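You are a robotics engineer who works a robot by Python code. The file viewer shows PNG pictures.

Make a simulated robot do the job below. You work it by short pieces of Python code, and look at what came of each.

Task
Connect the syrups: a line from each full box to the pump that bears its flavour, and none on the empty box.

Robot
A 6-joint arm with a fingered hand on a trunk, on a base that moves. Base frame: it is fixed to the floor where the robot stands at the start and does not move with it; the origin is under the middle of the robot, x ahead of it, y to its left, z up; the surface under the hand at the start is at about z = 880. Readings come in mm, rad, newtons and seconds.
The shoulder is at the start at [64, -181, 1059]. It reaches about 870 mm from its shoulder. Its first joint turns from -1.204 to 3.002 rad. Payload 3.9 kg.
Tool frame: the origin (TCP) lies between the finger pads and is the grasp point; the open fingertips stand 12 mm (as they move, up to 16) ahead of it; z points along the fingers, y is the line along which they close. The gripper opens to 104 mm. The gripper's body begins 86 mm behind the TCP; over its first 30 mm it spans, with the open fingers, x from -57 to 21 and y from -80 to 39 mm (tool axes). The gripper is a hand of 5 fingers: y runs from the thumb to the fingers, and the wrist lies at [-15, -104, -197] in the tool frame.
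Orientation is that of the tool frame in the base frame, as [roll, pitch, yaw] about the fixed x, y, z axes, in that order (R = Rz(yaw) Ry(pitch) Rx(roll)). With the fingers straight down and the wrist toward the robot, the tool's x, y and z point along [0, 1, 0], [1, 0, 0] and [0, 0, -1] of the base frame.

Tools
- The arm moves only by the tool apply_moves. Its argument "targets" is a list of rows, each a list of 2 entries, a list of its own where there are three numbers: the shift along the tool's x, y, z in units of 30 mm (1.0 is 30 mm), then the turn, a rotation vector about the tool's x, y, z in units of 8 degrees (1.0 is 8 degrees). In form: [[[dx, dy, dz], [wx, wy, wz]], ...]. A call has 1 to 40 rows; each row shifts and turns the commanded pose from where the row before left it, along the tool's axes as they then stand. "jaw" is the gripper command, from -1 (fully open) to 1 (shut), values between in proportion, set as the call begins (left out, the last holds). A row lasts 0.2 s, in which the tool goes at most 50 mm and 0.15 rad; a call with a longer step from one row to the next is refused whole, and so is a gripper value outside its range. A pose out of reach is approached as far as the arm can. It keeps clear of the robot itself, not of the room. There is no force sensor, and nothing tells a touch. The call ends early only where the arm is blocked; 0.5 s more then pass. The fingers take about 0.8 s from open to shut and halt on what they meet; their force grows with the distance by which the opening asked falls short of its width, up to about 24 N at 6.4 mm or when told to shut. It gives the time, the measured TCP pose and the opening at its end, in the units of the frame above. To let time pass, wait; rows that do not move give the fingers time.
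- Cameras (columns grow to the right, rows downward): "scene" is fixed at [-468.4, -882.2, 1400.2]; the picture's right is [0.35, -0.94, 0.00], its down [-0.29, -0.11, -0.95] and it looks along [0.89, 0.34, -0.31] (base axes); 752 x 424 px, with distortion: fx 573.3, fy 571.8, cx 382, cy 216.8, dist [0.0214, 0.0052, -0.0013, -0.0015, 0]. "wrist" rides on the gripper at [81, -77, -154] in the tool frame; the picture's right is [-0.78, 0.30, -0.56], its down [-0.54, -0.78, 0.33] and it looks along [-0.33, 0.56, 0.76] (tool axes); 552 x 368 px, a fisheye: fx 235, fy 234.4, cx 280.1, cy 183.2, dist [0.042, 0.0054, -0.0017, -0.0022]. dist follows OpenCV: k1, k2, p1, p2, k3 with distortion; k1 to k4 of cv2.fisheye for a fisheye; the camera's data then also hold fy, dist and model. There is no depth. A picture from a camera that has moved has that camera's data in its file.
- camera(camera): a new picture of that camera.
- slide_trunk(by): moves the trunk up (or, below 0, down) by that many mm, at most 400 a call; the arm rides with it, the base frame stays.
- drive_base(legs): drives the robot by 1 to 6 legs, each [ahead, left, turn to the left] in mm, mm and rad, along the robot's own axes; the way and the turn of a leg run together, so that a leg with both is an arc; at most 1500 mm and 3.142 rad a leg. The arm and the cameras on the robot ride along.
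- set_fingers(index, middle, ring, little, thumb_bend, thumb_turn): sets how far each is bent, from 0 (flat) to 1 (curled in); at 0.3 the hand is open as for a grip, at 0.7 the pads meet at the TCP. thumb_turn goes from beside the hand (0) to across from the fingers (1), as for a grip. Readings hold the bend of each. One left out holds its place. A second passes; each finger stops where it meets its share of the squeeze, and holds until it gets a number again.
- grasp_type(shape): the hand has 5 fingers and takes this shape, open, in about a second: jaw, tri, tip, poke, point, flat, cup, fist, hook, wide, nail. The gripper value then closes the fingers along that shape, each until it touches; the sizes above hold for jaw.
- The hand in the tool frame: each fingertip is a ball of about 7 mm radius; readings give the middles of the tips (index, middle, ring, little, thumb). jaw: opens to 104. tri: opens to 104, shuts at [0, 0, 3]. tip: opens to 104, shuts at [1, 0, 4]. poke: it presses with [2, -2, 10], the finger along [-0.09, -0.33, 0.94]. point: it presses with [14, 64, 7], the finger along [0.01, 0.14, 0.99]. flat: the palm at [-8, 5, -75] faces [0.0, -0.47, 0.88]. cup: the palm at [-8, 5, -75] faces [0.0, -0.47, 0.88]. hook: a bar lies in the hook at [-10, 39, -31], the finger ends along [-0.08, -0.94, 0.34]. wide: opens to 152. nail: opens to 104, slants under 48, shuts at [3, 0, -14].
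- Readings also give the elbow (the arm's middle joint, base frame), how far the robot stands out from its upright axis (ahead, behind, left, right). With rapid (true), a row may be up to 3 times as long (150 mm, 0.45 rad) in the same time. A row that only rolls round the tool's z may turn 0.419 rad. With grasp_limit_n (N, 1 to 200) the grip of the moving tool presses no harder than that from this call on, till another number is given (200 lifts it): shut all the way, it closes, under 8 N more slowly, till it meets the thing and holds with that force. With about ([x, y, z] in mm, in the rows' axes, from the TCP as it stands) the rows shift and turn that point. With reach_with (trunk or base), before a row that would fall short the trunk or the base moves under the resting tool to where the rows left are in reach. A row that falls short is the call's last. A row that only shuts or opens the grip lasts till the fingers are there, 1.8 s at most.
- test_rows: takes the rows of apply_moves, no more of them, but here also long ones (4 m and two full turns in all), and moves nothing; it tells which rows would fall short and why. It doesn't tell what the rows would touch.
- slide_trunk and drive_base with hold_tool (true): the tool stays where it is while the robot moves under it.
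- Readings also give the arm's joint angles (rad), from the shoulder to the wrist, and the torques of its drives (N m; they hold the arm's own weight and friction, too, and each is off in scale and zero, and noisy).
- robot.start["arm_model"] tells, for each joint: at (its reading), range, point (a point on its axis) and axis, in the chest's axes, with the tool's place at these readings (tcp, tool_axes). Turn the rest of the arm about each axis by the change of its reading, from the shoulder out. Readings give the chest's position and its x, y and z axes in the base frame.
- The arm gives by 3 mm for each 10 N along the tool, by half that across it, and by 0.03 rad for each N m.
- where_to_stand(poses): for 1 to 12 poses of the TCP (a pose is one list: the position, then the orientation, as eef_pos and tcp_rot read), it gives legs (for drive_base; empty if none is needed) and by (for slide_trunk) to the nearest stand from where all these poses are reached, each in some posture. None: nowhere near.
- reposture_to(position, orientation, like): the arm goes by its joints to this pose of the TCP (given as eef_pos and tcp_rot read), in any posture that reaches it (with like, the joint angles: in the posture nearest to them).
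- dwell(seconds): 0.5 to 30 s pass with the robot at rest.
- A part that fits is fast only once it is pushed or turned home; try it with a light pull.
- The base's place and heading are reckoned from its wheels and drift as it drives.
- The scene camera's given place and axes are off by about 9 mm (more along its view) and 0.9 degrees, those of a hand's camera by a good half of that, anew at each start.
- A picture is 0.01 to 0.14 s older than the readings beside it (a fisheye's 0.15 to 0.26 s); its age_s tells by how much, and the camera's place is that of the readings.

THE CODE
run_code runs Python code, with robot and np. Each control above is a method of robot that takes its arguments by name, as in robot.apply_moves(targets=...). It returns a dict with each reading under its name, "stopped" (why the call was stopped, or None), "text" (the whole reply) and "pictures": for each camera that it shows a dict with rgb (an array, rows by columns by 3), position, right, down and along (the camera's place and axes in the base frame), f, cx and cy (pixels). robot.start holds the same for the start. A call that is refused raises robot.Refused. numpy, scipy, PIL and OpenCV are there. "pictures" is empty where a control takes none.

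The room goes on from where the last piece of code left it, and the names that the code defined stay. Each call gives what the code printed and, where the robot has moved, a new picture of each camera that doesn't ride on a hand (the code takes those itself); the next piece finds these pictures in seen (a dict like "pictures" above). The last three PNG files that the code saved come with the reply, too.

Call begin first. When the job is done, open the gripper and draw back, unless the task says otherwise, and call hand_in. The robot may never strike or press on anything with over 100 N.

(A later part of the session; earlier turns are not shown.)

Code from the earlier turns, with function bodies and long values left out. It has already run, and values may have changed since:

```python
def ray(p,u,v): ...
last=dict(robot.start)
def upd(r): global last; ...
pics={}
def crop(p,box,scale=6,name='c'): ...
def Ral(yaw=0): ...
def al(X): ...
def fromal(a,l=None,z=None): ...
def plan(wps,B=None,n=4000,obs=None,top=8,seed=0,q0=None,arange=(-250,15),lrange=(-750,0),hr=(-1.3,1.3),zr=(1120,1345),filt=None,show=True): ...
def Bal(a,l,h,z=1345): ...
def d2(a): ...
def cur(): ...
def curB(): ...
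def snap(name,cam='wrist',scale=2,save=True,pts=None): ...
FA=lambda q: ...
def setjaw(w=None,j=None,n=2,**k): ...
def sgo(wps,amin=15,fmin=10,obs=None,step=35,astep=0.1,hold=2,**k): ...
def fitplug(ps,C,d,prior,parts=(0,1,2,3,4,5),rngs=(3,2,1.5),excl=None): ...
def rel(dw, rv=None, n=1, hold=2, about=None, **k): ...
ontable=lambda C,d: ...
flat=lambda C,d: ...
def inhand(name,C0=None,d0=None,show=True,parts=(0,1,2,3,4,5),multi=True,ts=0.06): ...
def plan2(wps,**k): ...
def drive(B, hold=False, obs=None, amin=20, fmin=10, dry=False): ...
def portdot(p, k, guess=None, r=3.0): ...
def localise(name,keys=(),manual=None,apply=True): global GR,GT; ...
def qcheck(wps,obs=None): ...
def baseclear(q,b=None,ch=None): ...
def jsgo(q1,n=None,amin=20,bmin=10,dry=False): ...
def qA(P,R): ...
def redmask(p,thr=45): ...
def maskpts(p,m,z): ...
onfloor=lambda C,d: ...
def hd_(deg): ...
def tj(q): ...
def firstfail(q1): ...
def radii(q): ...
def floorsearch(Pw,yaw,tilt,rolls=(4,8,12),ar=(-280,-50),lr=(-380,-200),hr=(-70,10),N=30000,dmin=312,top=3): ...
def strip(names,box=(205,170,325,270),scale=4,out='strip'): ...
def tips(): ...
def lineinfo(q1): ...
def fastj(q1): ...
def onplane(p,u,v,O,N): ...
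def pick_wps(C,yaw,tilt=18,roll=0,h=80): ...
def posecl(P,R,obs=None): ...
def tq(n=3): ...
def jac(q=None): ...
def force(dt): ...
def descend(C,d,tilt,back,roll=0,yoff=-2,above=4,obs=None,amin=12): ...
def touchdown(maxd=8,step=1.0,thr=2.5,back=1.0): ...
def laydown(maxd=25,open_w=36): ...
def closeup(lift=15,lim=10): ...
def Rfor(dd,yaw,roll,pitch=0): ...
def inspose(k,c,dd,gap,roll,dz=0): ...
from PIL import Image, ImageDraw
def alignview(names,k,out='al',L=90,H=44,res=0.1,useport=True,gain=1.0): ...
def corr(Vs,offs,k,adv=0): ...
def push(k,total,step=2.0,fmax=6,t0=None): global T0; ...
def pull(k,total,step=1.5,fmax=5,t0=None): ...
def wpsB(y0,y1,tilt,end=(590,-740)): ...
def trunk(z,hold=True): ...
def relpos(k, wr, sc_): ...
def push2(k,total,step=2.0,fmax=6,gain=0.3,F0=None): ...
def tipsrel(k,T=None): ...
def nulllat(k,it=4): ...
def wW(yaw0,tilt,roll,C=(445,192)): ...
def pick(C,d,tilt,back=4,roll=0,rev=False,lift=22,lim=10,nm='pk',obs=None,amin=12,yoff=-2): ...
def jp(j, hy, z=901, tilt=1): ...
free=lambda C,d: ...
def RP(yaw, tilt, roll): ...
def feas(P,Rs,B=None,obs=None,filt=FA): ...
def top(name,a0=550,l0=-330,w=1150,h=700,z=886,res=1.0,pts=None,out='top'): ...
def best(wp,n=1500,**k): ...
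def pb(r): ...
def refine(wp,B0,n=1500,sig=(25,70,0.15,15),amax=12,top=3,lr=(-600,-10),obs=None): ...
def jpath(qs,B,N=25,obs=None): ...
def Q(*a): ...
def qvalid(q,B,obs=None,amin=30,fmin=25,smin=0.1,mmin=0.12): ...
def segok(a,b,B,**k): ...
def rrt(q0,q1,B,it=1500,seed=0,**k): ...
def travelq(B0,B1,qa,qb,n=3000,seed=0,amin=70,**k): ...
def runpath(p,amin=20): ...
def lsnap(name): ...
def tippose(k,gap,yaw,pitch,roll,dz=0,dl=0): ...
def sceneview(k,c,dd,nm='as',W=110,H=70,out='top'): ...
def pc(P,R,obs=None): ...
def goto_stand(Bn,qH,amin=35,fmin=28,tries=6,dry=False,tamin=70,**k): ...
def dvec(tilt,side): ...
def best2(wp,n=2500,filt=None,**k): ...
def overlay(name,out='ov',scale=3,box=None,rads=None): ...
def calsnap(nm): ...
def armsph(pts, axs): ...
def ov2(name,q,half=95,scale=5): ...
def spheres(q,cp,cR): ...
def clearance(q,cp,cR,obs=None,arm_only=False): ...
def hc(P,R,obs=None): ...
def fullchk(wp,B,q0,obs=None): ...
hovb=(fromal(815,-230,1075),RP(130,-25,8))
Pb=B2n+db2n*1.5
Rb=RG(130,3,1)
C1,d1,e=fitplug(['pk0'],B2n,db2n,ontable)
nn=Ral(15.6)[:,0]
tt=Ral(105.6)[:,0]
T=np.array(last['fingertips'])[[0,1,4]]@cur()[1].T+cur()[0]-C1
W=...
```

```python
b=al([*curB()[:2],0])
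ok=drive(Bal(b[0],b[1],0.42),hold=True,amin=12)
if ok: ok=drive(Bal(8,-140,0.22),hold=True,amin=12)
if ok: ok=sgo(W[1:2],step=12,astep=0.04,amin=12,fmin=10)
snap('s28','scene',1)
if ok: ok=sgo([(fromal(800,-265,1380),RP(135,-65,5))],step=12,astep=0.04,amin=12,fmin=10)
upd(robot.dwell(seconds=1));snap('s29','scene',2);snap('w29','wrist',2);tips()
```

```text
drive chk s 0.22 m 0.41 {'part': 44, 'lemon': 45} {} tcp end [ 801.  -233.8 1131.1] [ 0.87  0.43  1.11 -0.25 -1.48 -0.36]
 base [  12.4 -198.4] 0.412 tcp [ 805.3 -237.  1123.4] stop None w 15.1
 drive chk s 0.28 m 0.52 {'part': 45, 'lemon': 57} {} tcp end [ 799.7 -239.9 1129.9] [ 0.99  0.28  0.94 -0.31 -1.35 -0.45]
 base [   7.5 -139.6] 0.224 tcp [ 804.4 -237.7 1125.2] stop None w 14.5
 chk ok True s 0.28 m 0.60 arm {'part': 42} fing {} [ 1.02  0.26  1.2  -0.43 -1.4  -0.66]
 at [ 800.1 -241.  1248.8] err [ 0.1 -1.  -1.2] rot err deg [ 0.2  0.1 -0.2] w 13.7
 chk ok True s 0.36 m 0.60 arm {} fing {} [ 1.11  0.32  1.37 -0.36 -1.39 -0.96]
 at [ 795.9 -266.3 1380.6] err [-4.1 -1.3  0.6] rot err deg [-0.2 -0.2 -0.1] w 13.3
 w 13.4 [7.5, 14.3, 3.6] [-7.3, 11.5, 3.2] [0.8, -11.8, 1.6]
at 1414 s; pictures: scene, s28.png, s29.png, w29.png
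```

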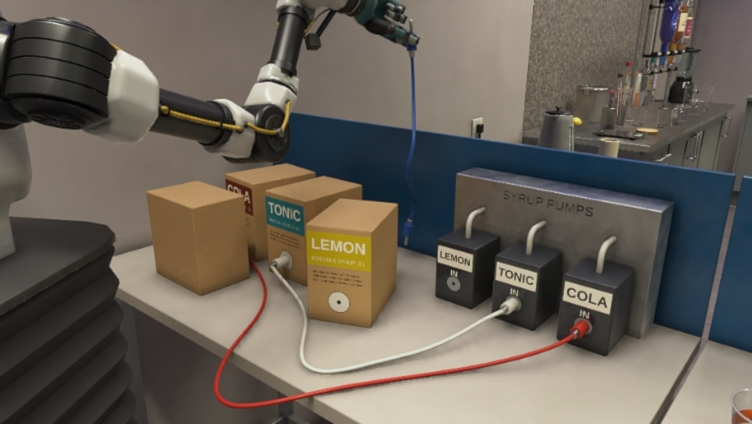

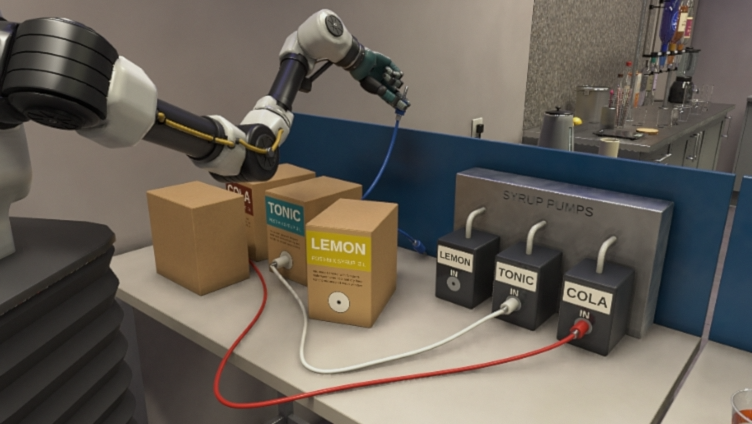

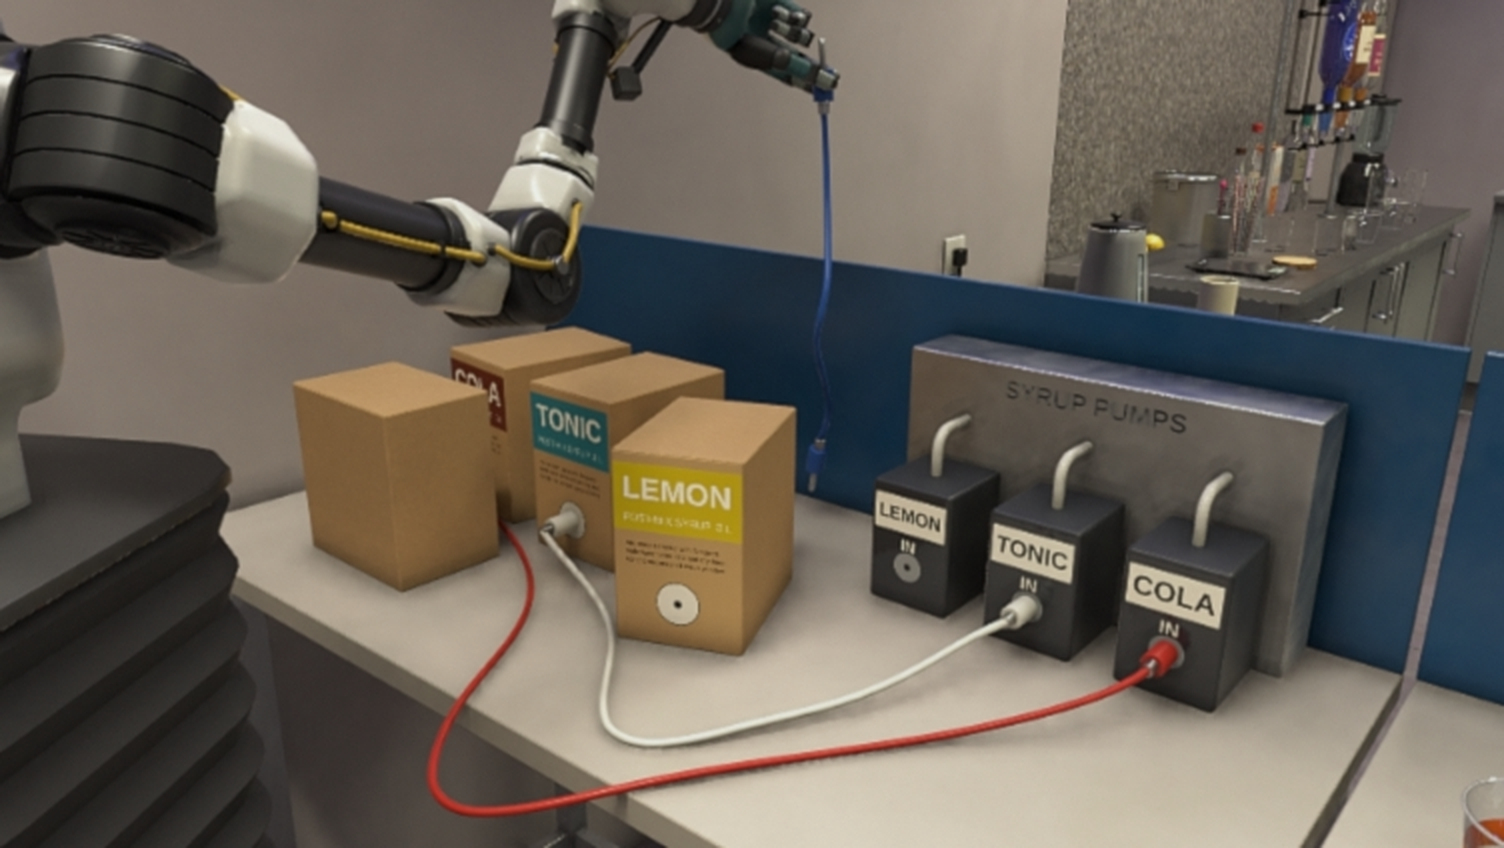

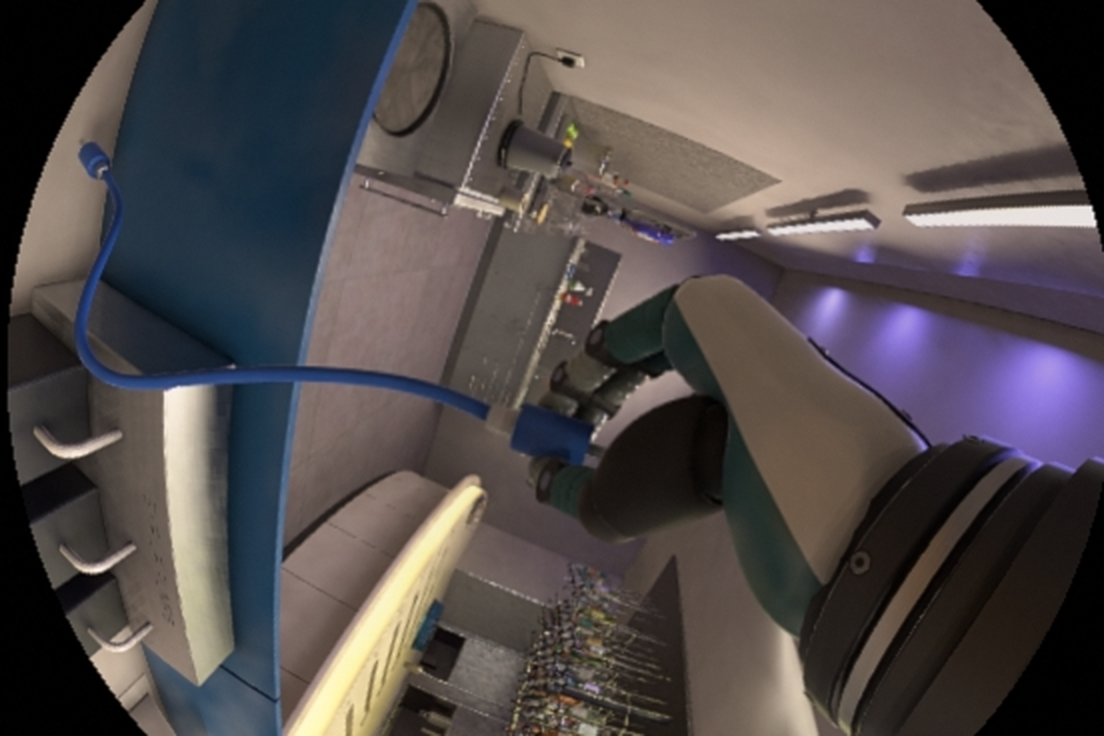

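```python
def tri2(obs_):
    A=np.zeros((3,3));b=np.zeros(3)
    for nm,uv in obs_:
        o,d_=ray(pics[nm],*d2(uv));d_=d_/np.linalg.norm(d_);M=np.eye(3)-np.outer(d_,d_);A+=M;b+=M@o
    return np.linalg.solve(A,b)
X=tri2([('s29',(816,458)),('w29',(95,160))]);print('b1',al(X),'rel',al(X-cur()[0]))
K=tri2([('s29',(826,295)),('w29',(100,372))]);print('knee',al(K))
crop(pics['w29'],(230,170,330,270),9,'c1')
W=[cur(),(fromal(740,-330,1420),RP(140,-70,3)),(fromal(670,-395,1430),RP(145,-72,0)),(fromal(580,-470,1430),RP(150,-72,0))]
for j in (2,3,4):print(j);plan(W[:j],B=curB(),n=1,q0=last['joint angles'])
```

```text
b1 [ 830.9 -235.2  967.7] rel [  34.9   31.3 -412.6]
knee [ 737.6 -307.7 1177.2]
2
a,l [   7.4 -139.7] h 0.22 z 1348 | sc 1.58 s 0.32 m 0.45 cl 101 [ 1.11  0.33  1.35 -0.36 -1.38 -0.95] [ 0.97  0.59  1.76 -0.02 -1.56 -1.03]
3
none at step 7 of 9 [ 687.5 -378.8 1427.5]
4
none at step 7 of 14 [ 687.5 -378.8 1427.5]
at 1414 s; pictures: c1.png
```

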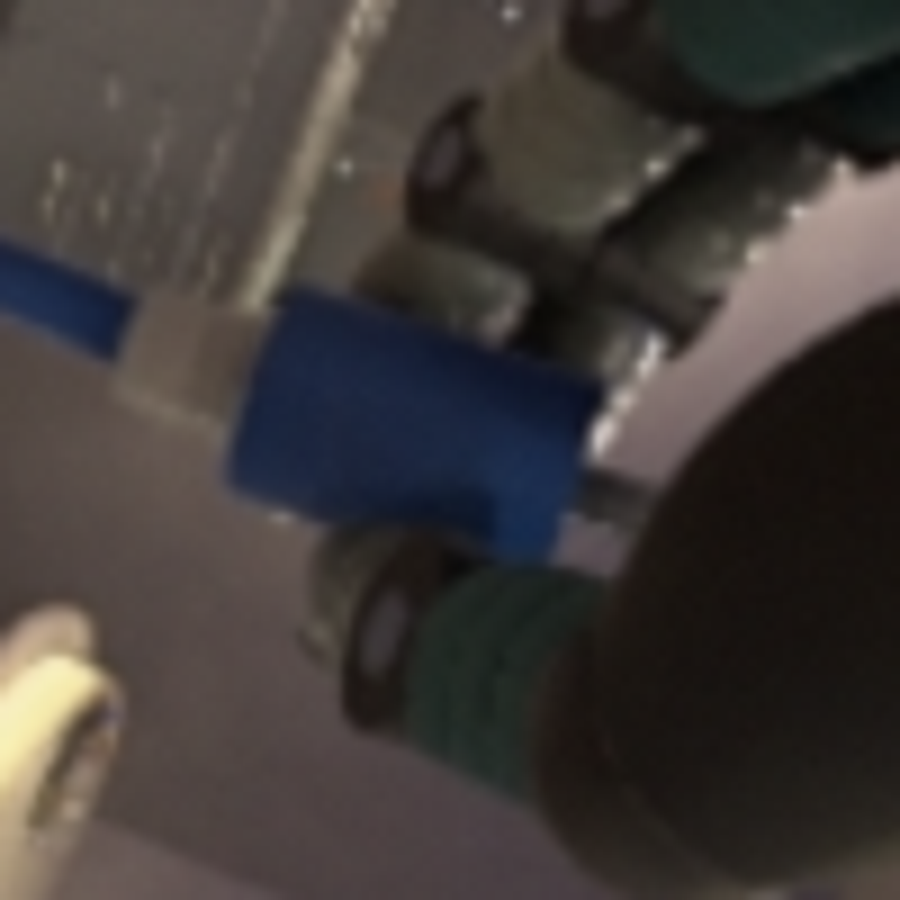

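```python
LW=[(fromal(560,-470,1400),RP(135,-65,5)),(fromal(440,-400,1390),RP(140,-65,3)),(fromal(450,-450,1260),RP(148,-55,0)),(fromal(530,-535,1070),RP(155,-25,0)),(fromal(600,-590,903),RP(158,0,0))]
for i,j in ((0,5),(1,5),(0,3),(0,4),(2,5),(3,5)):
    print(i,j,pb(best2(LW[i:j],n=5000,filt=FA,lrange=(-600,-10))))
```

```text
0 5 none
1 5 none
0 3 sc 1.59 base [-290. -464.] h 0.40 z 1345 q [ 0.72  0.44  1.77 -0.05 -1.5  -0.76]
0 4 sc 1.55 base [-278. -468.] h 0.39 z 1345 q [ 0.64  0.77  1.23  0.76 -1.19 -0.81]
2 5 sc 0.69 base [-117. -496.] h 0.32 z 1345 q [ 0.62  0.67  0.85  1.08 -1.23 -1.05]
3 5 sc 1.56 base [ -72. -513.] h 0.23 z 1345 q [ 0.5   0.56  1.15  0.99 -1.28 -0.89]
at 1414 s; pictures: none, as the robot has not moved
```

```python
rel([0,0,25],n=2,hold=1,grasp_limit_n=7);print(last['grip_width'])
ok=drive(Bal(-75,-245,0.224))
snap('s30','scene',1)
ok=ok and drive(Bal(-200,-335,0.224))
snap('s31','scene',2);snap('w31','wrist',2);tips()
```

```text
13.3
 drive chk s 0.38 m 0.59 {} {} tcp end [ 708.2 -368.1 1410.6] [ 1.18  0.31  1.34 -0.37 -1.42 -0.99]
 base [ -75.7 -248.4] 0.224 tcp [ 712.2 -373.1 1404.8] stop None w 13.4
 drive chk s 0.38 m 0.59 {} {} tcp end [ 583.6 -457.7 1410.2] [ 1.18  0.31  1.34 -0.37 -1.41 -0.99]
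 base [-201.4 -334.6] 0.216 tcp [ 583.9 -461.8 1404.5] stop None w 11.7
 w 11.7 [7.6, 13.2, 3.0] [-8.6, 12.0, 4.0] [1.1, -11.6, 2.8]
at 1421 s; pictures: scene, s30.png, s31.png, w31.png
```

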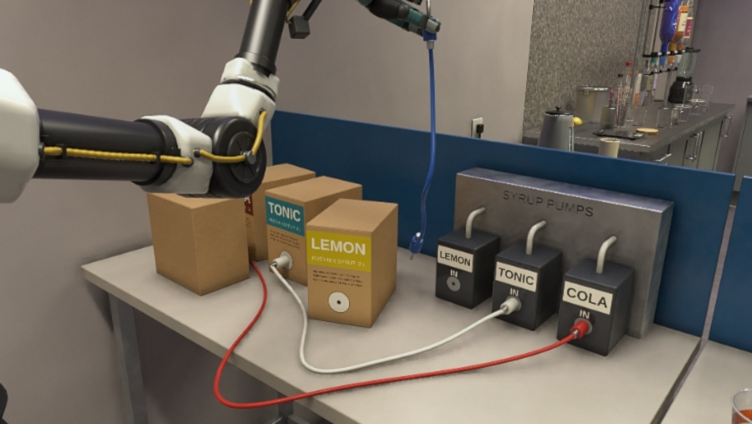

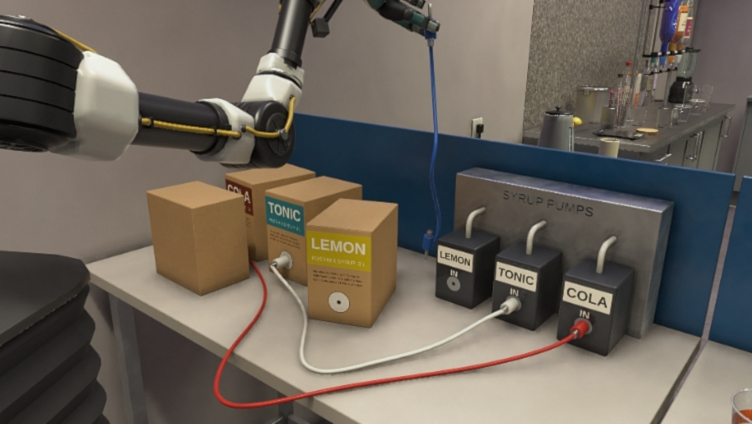

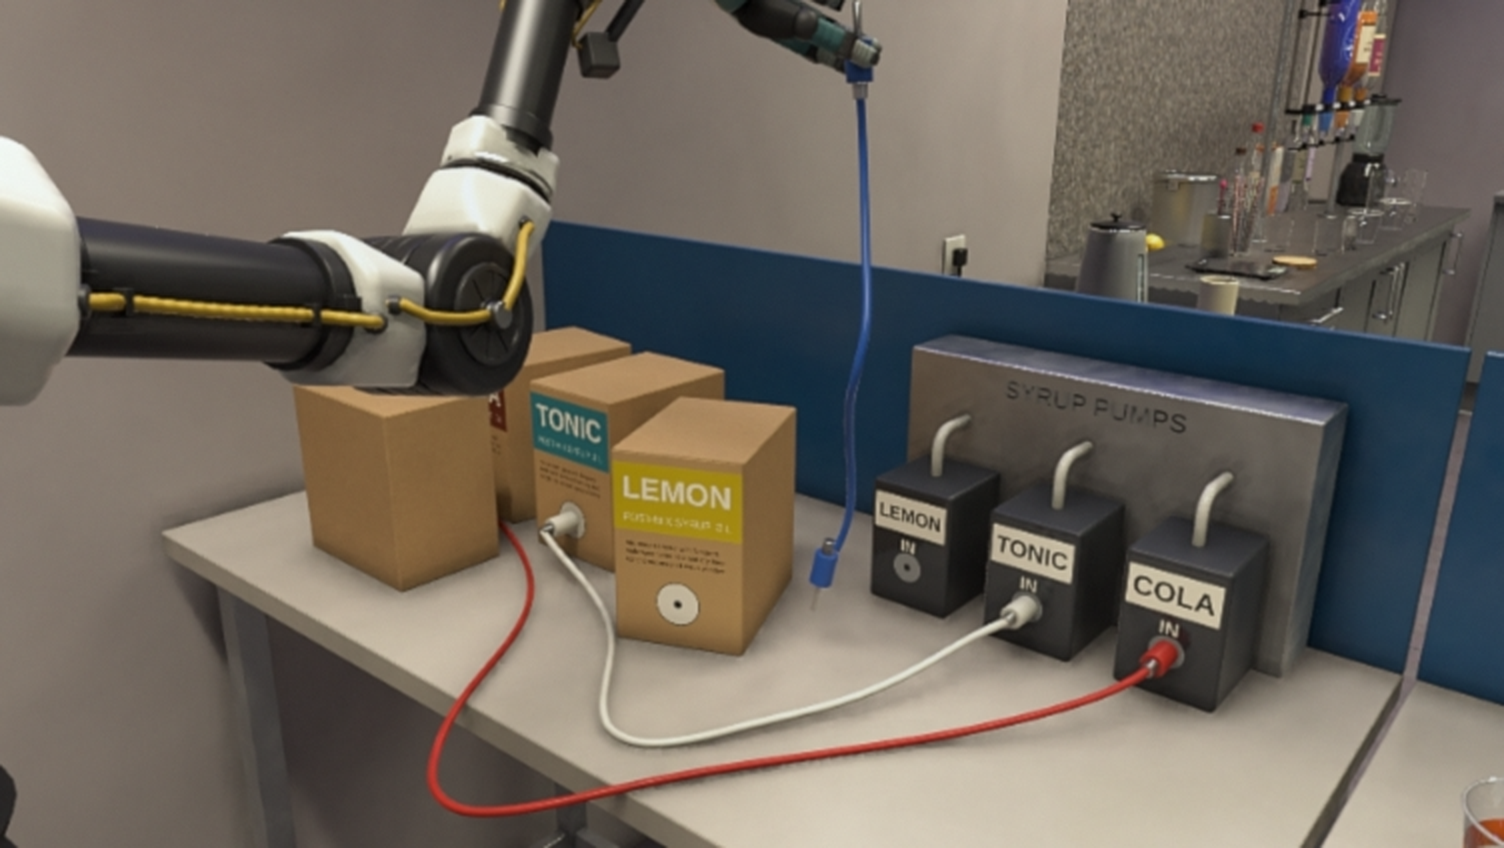

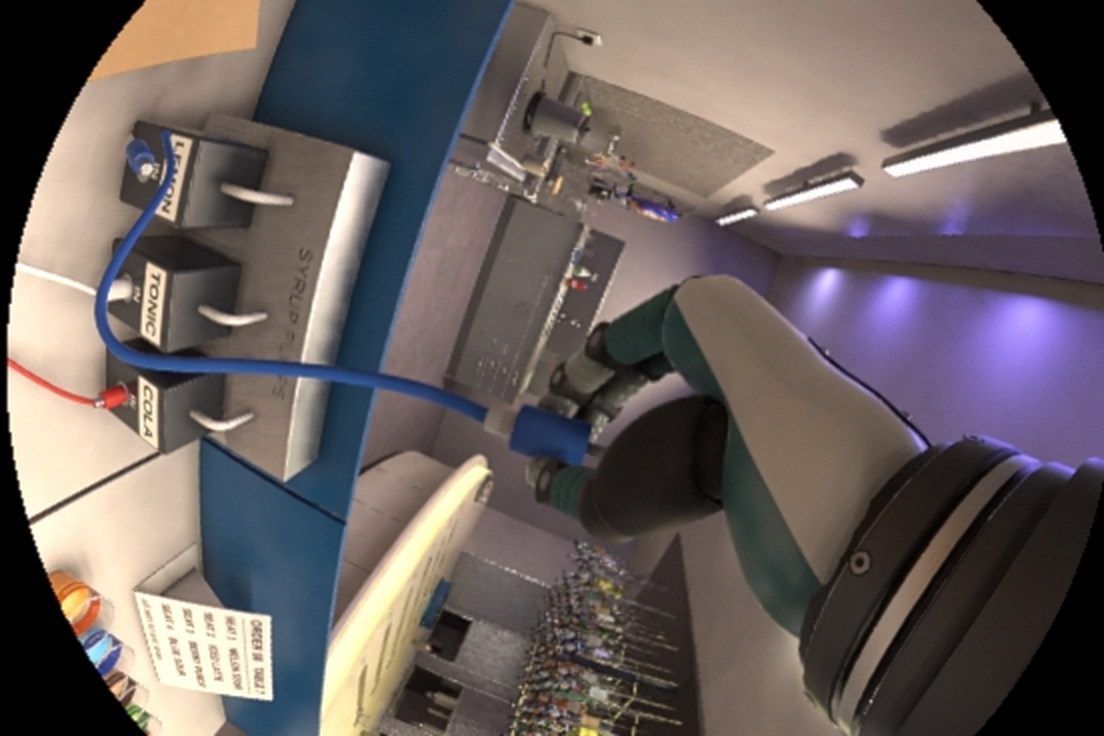

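```python
ok=drive(Bal(-272,-440,0.216)) and drive(Bal(-272,-465,0.36))
ok=ok and sgo([(fromal(470,-455,1400),RP(142,-65,3)),(fromal(415,-385,1385),RP(142,-65,3))],step=12,astep=0.04)
upd(robot.dwell(seconds=1.5))
snap('s32','scene',2);lsnap('w32');tips()
```

```text
drive chk s 0.38 m 0.59 {} {} tcp end [ 510.9 -569.  1409.6] [ 1.18  0.31  1.33 -0.37 -1.41 -0.99]
 base [-275.  -442.7] 0.219 tcp [ 509.  -572.7 1405.8] stop None w 10.7
 drive chk s 0.39 m 0.59 {} {} tcp end [ 520.3 -481.8 1410.4] [ 1.18  0.31  1.34 -0.37 -1.42 -0.99]
 base [-275.1 -463.6] 0.361 tcp [ 525.1 -481.2 1405.2] stop None w 10.7
 chk ok True s 0.39 m 0.37 arm {} fing {} [ 1.07 -0.03  1.59 -0.7  -1.55 -1.01]
 at [ 415.7 -384.4 1384.1] err [ 0.7  0.6 -0.9] rot err deg [-0.1  0.2 -0.4] w 11.2
 w 11.3 [8.7, 13.9, 4.6] [-8.6, 12.0, 4.0] [1.2, -11.9, 3.2]
at 1435 s; pictures: scene, s32.png, w32.png
```

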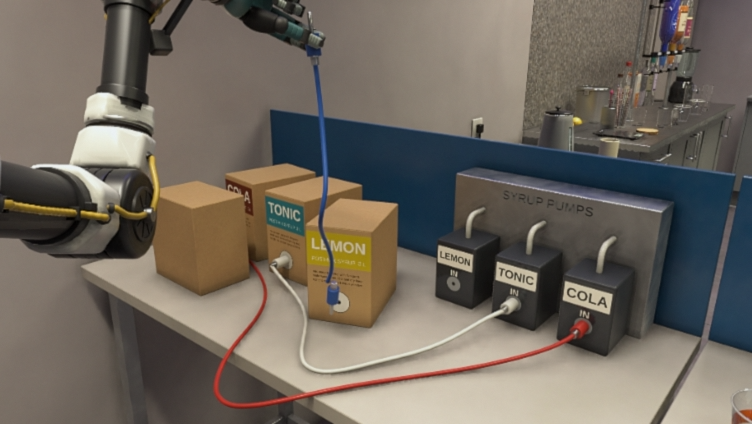

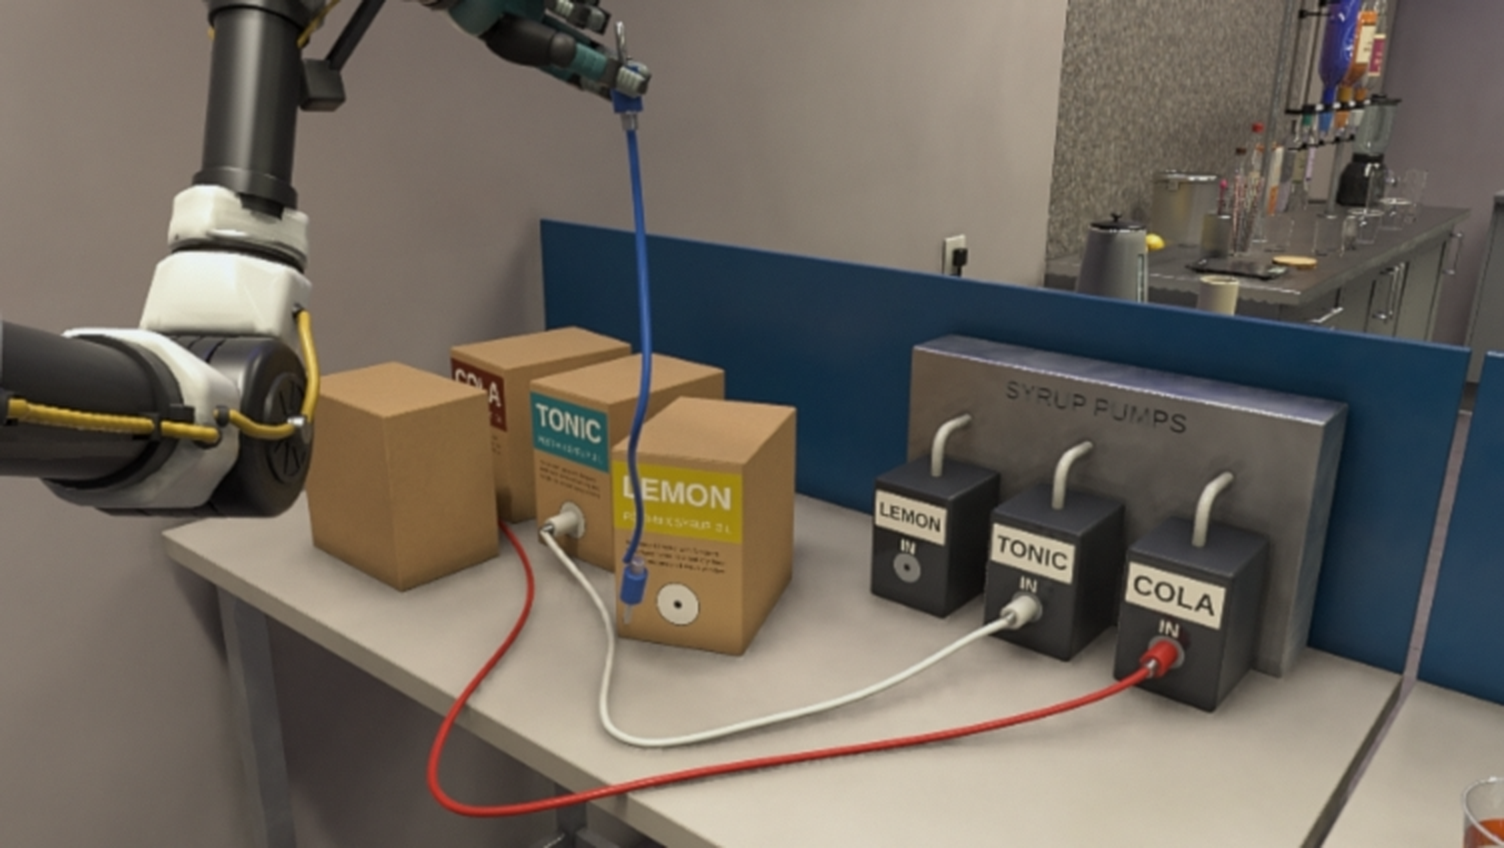

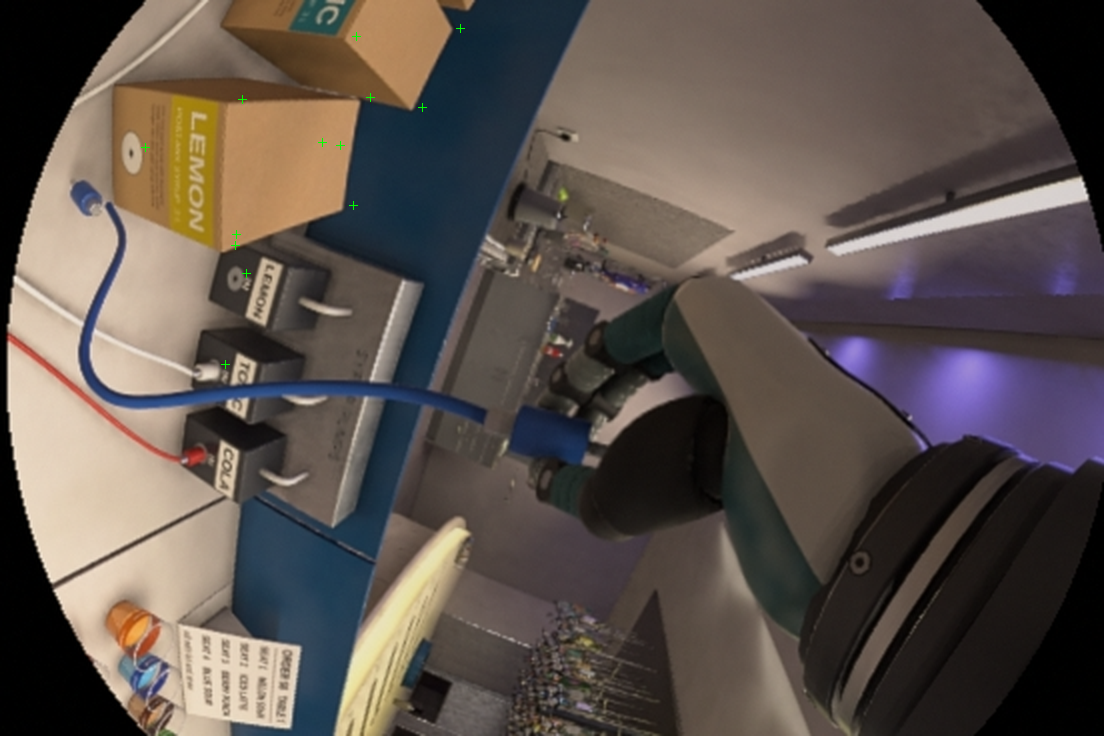

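```python
localise('w32',manual={'bl':(131,153),'pl':(235,279),'Ltfl':(229,103),'Ltfr':(221,251),'Ltbr':(344,210),'Ltbl':(360,99),'Ttbr':(413,109)})
X=tri2([('s32',(633,583)),('w32',(85,197))]);print('b1',al(X),'tcp',al(cur()[0]),'base',al([*curB()[:2],0]),curB()[2])
top('s32',a0=480,l0=-450,w=560,h=420,res=0.5);
```

```text
localise base shift [14.6  1.3  0.4] yaw 0.47 tcp shift [14.   6.9  0.4] res px [[0.4, -0.7], [0.9, 0.1], [-1.4, -0.3], [0.1, 0.3], [-0.2, 0.2], [0.5, 0.5], [0.9, 0.2]]
b1 [ 434.4 -359.5  993.7] tcp [ 429.6 -377.4 1384.2] base [-260.5 -462.4    0. ] 0.36882791762505307
at 1435 s; pictures: top.png
```

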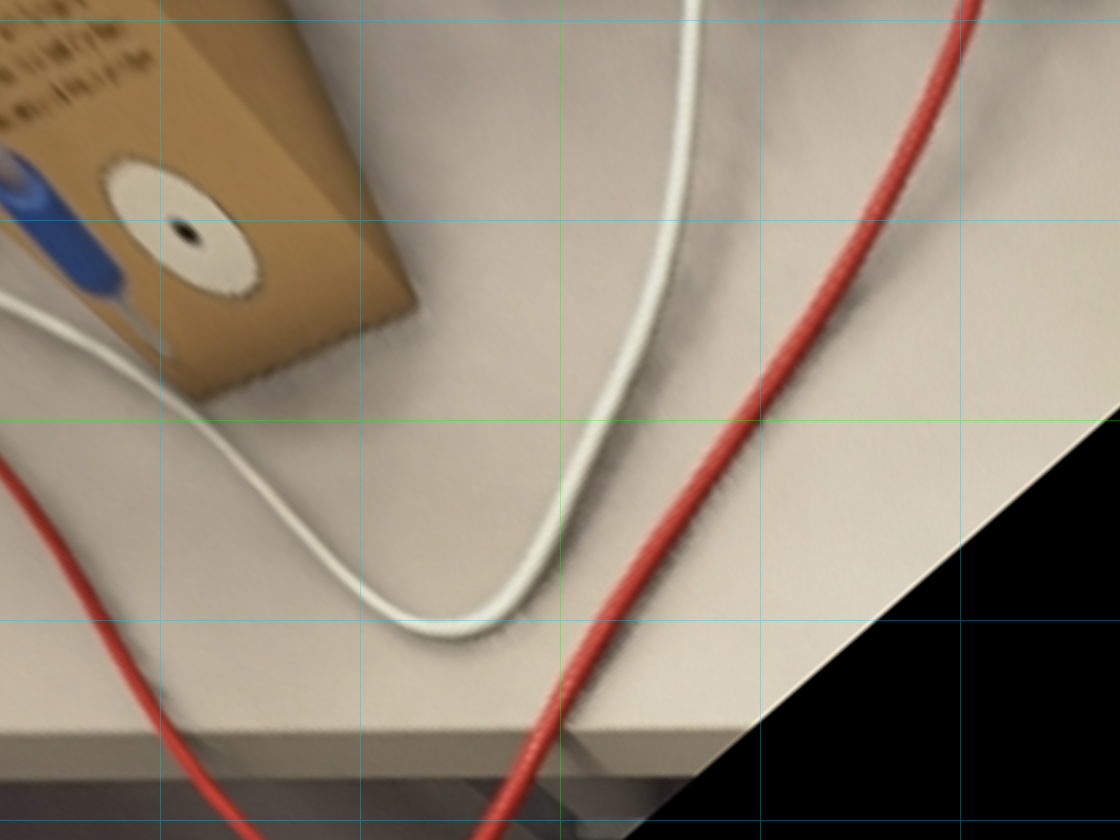

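```python
ok=sgo([(fromal(456,-366,1360),RP(142,-65,3)),(fromal(456,-368,1318),RP(142,-64,3))],step=10,astep=0.04)
snap('s33','scene',save=False);crop(pics['s33'],(250,220,450,400),5,'c1')
ok=ok and sgo([(fromal(446,-398,1296),RP(143,-62,3)),(fromal(436,-428,1255),RP(145,-58,2)),(fromal(436,-445,1215),RP(147,-52,2))],step=10,astep=0.04)
snap('s34','scene',2);snap('w34','wrist',2);tips()
```

```text
chk ok True s 0.44 m 0.38 arm {} fing {} [ 0.94  0.01  1.53 -0.67 -1.42 -0.88]
 at [ 456.6 -368.6 1318.2] err [ 0.6 -0.6  0.2] rot err deg [-0.  -0.3  0.1] w 11.6
 chk ok True s 0.37 m 0.41 arm {} fing {} [ 0.62  0.3   1.88 -0.19 -1.56 -0.74]
 at [ 435.5 -443.5 1215.1] err [-0.5  1.5  0.1] rot err deg [0.1 0.1 0. ] w 10.8
 w 10.8 [9.6, 13.6, 5.0] [-8.8, 12.3, 3.7] [0.7, -12.2, 2.1]
at 1444 s; pictures: scene, c1.png, s34.png, w34.png
```

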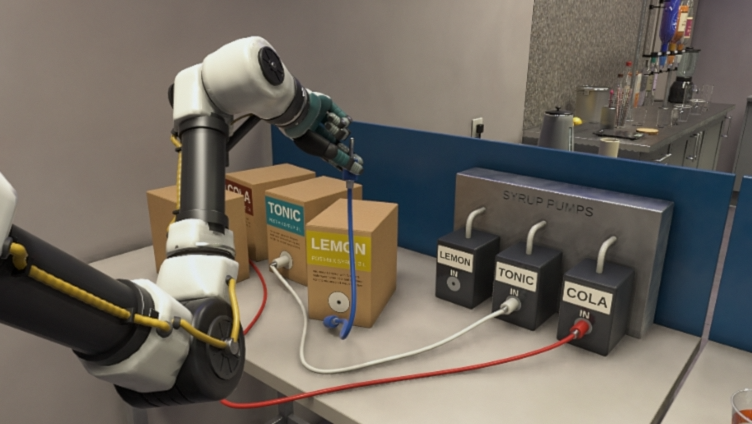

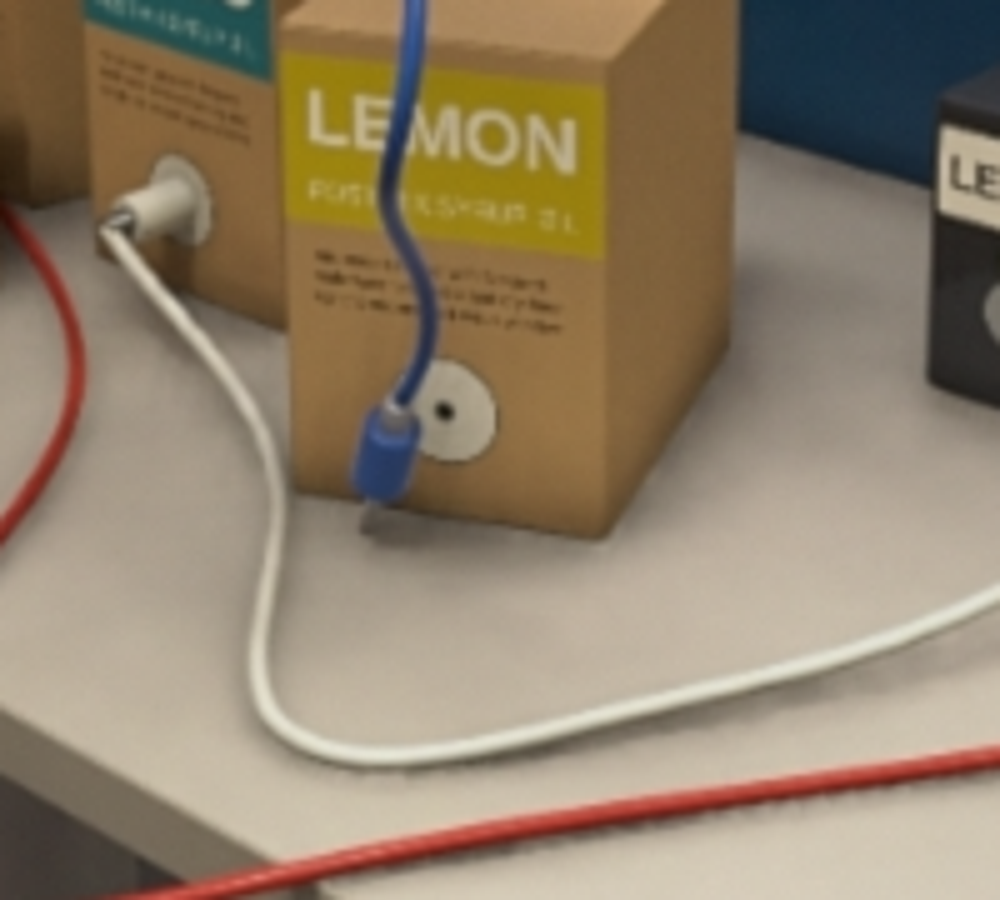

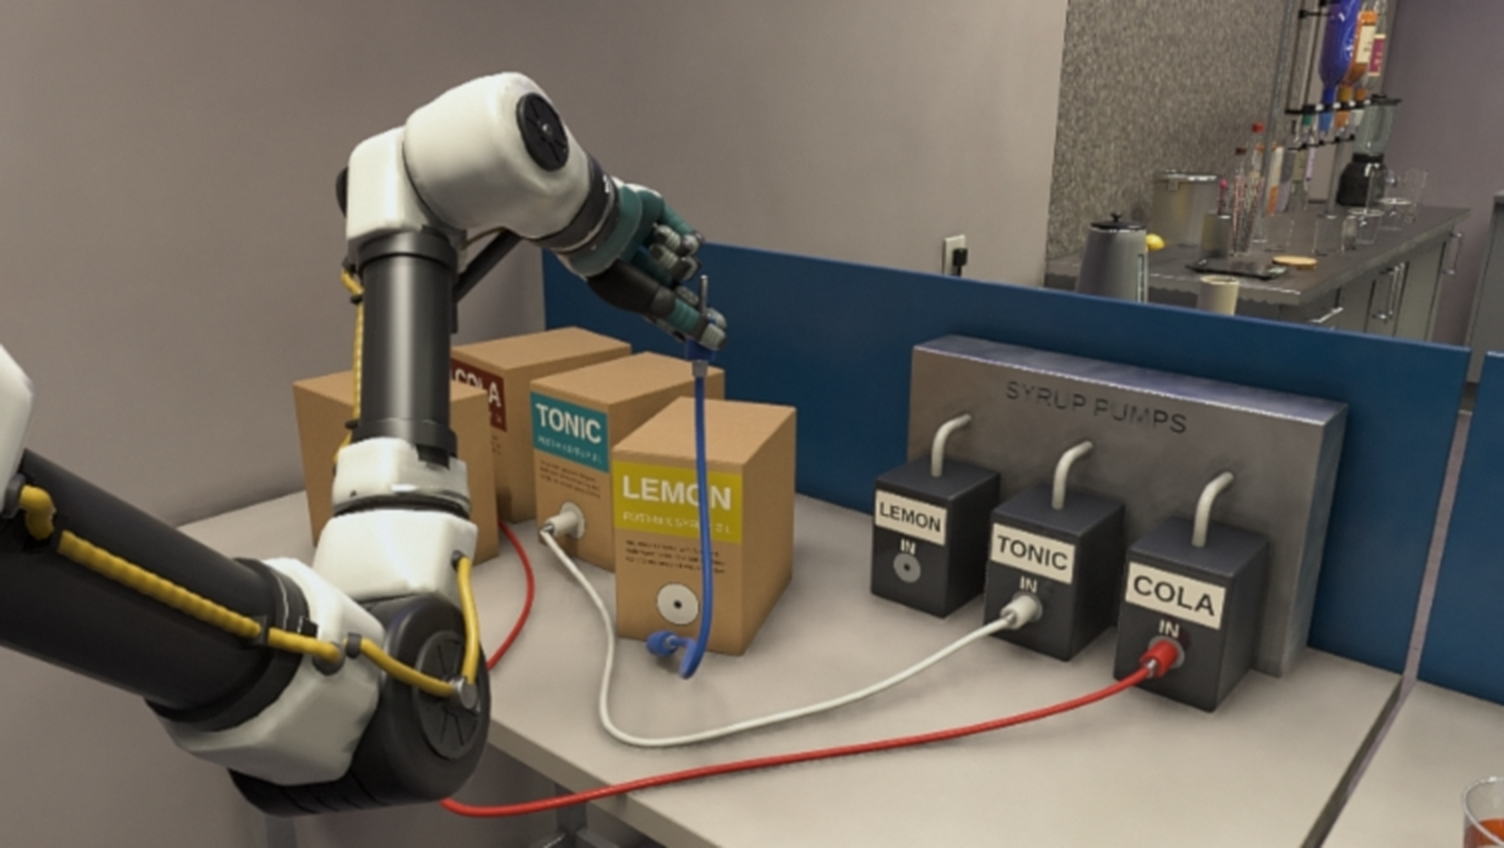

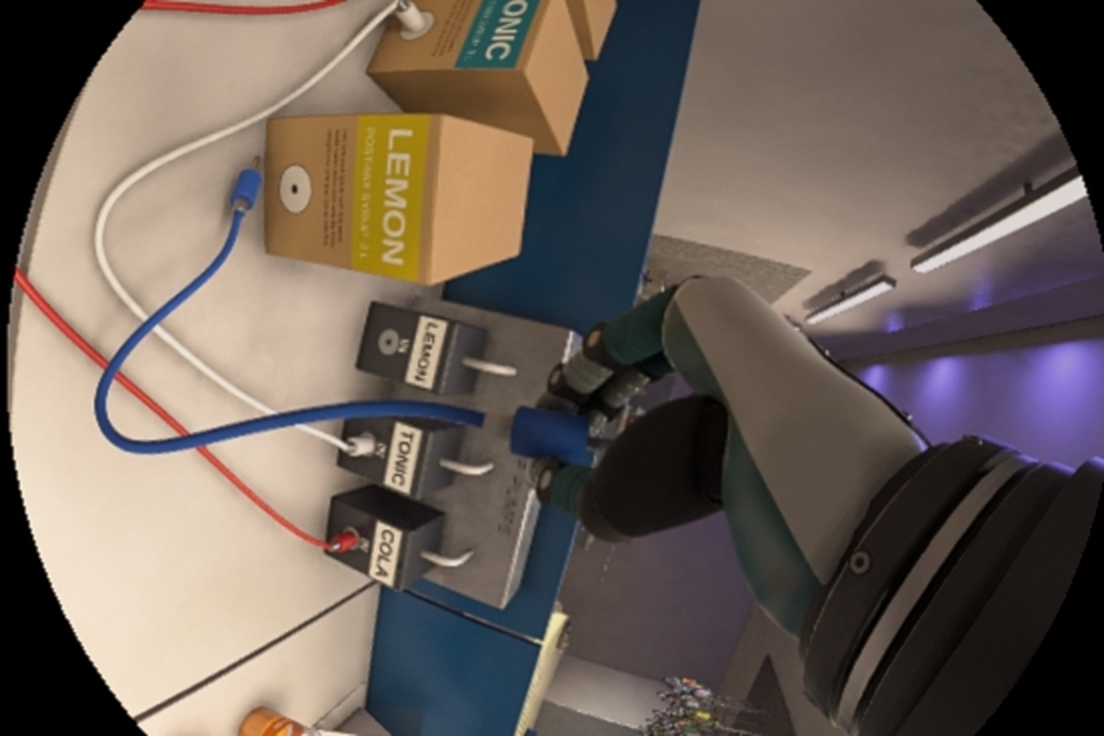

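```python
for P in [(425,-500,1215),(415,-550,1212),(410,-590,1205)]:
    ok=sgo([(fromal(*P),RP(147,-48,2))],step=12,astep=0.04)
    if not ok:break
    snap('w35','wrist',save=False)
    top('w35',a0=470,l0=-400,w=300,h=220,res=0.5,z=892);Image.open('top.png').save('t%d.png'%(-P[1]))
tips()
```

```text
chk ok True s 0.24 m 0.37 arm {} fing {} [ 0.49  0.59  2.03  0.12 -1.64 -0.54]
 at [ 423.3 -501.1 1214.8] err [-1.7 -1.1 -0.2] rot err deg [ 0.2 -0.3  0.1] w 10.5
 chk ok True s 0.06 m 0.35 arm {} fing {} [ 0.17  1.11  2.17  0.42 -1.43 -0.12]
 at [ 414.9 -552.4 1212. ] err [-0.1 -2.4  0. ] rot err deg [-0.1  0.1  0.1] w 0.0
 IK FAIL at [ 413.2 -564.9 1209.7] [ 0.05  1.27  0.    2.19  0.49 -1.33  0.03]
 chk ok False s 0.06 m 0.35 arm {} fing {} [ 0.16  1.12  2.17  0.43 -1.42 -0.12]
NOT MOVED
 w 0.0 [9.4, 5.2, 4.1] [-8.7, 4.2, 4.7] [0.0, -7.2, 3.2]
at 1448 s; pictures: scene, t500.png, top.png, t550.png
```

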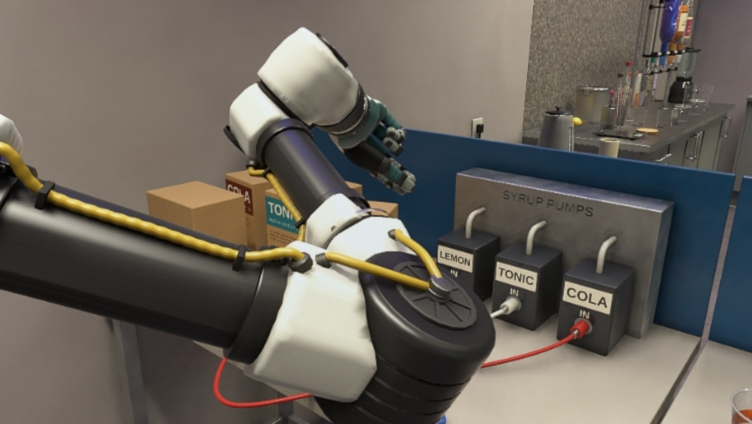

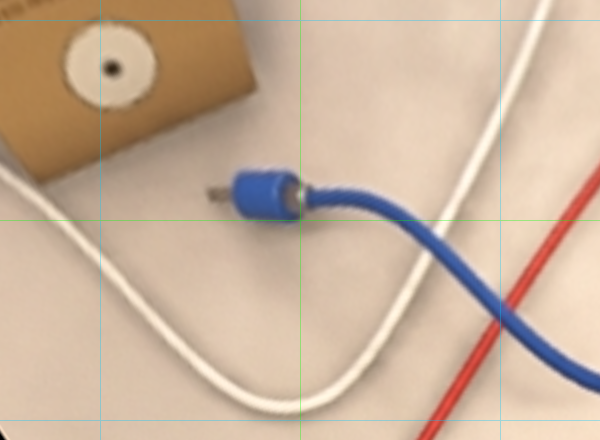

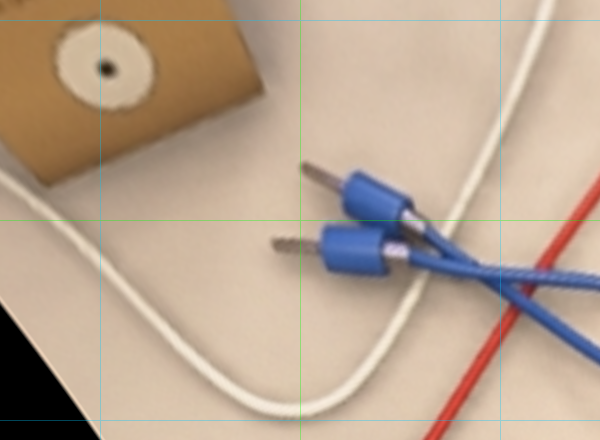

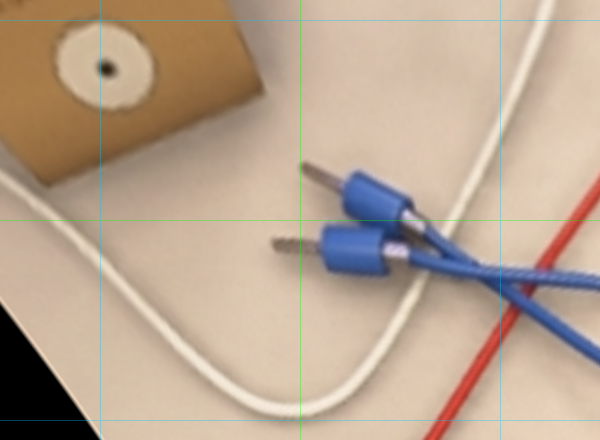

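```python
upd(robot.dwell(seconds=1.0));setjaw(36,n=3,grasp_limit_n=10)
ok=sgo([(fromal(430,-480,1190),RP(145,-35,2))],step=20,astep=0.06)
upd(robot.dwell(seconds=0.5));lsnap('w36')
top('w36',a0=480,l0=-520,w=520,h=400,res=0.45,z=890);
```

```text
jaw w 36.5 [8.6, 25.4, 4.0] [-9.6, 26.2, 4.0] [-0.5, -26.8, 3.0]
 chk ok True s 0.07 m 0.30 arm {} fing {} [ 0.58  0.56  1.92  0.24 -1.71 -0.45]
 at [ 429.7 -477.5 1189.7] err [-0.3  2.5 -0.3] rot err deg [-0.  -0.1 -0.3] w 36.5
at 1453 s; pictures: scene, w36.png, top.png
```

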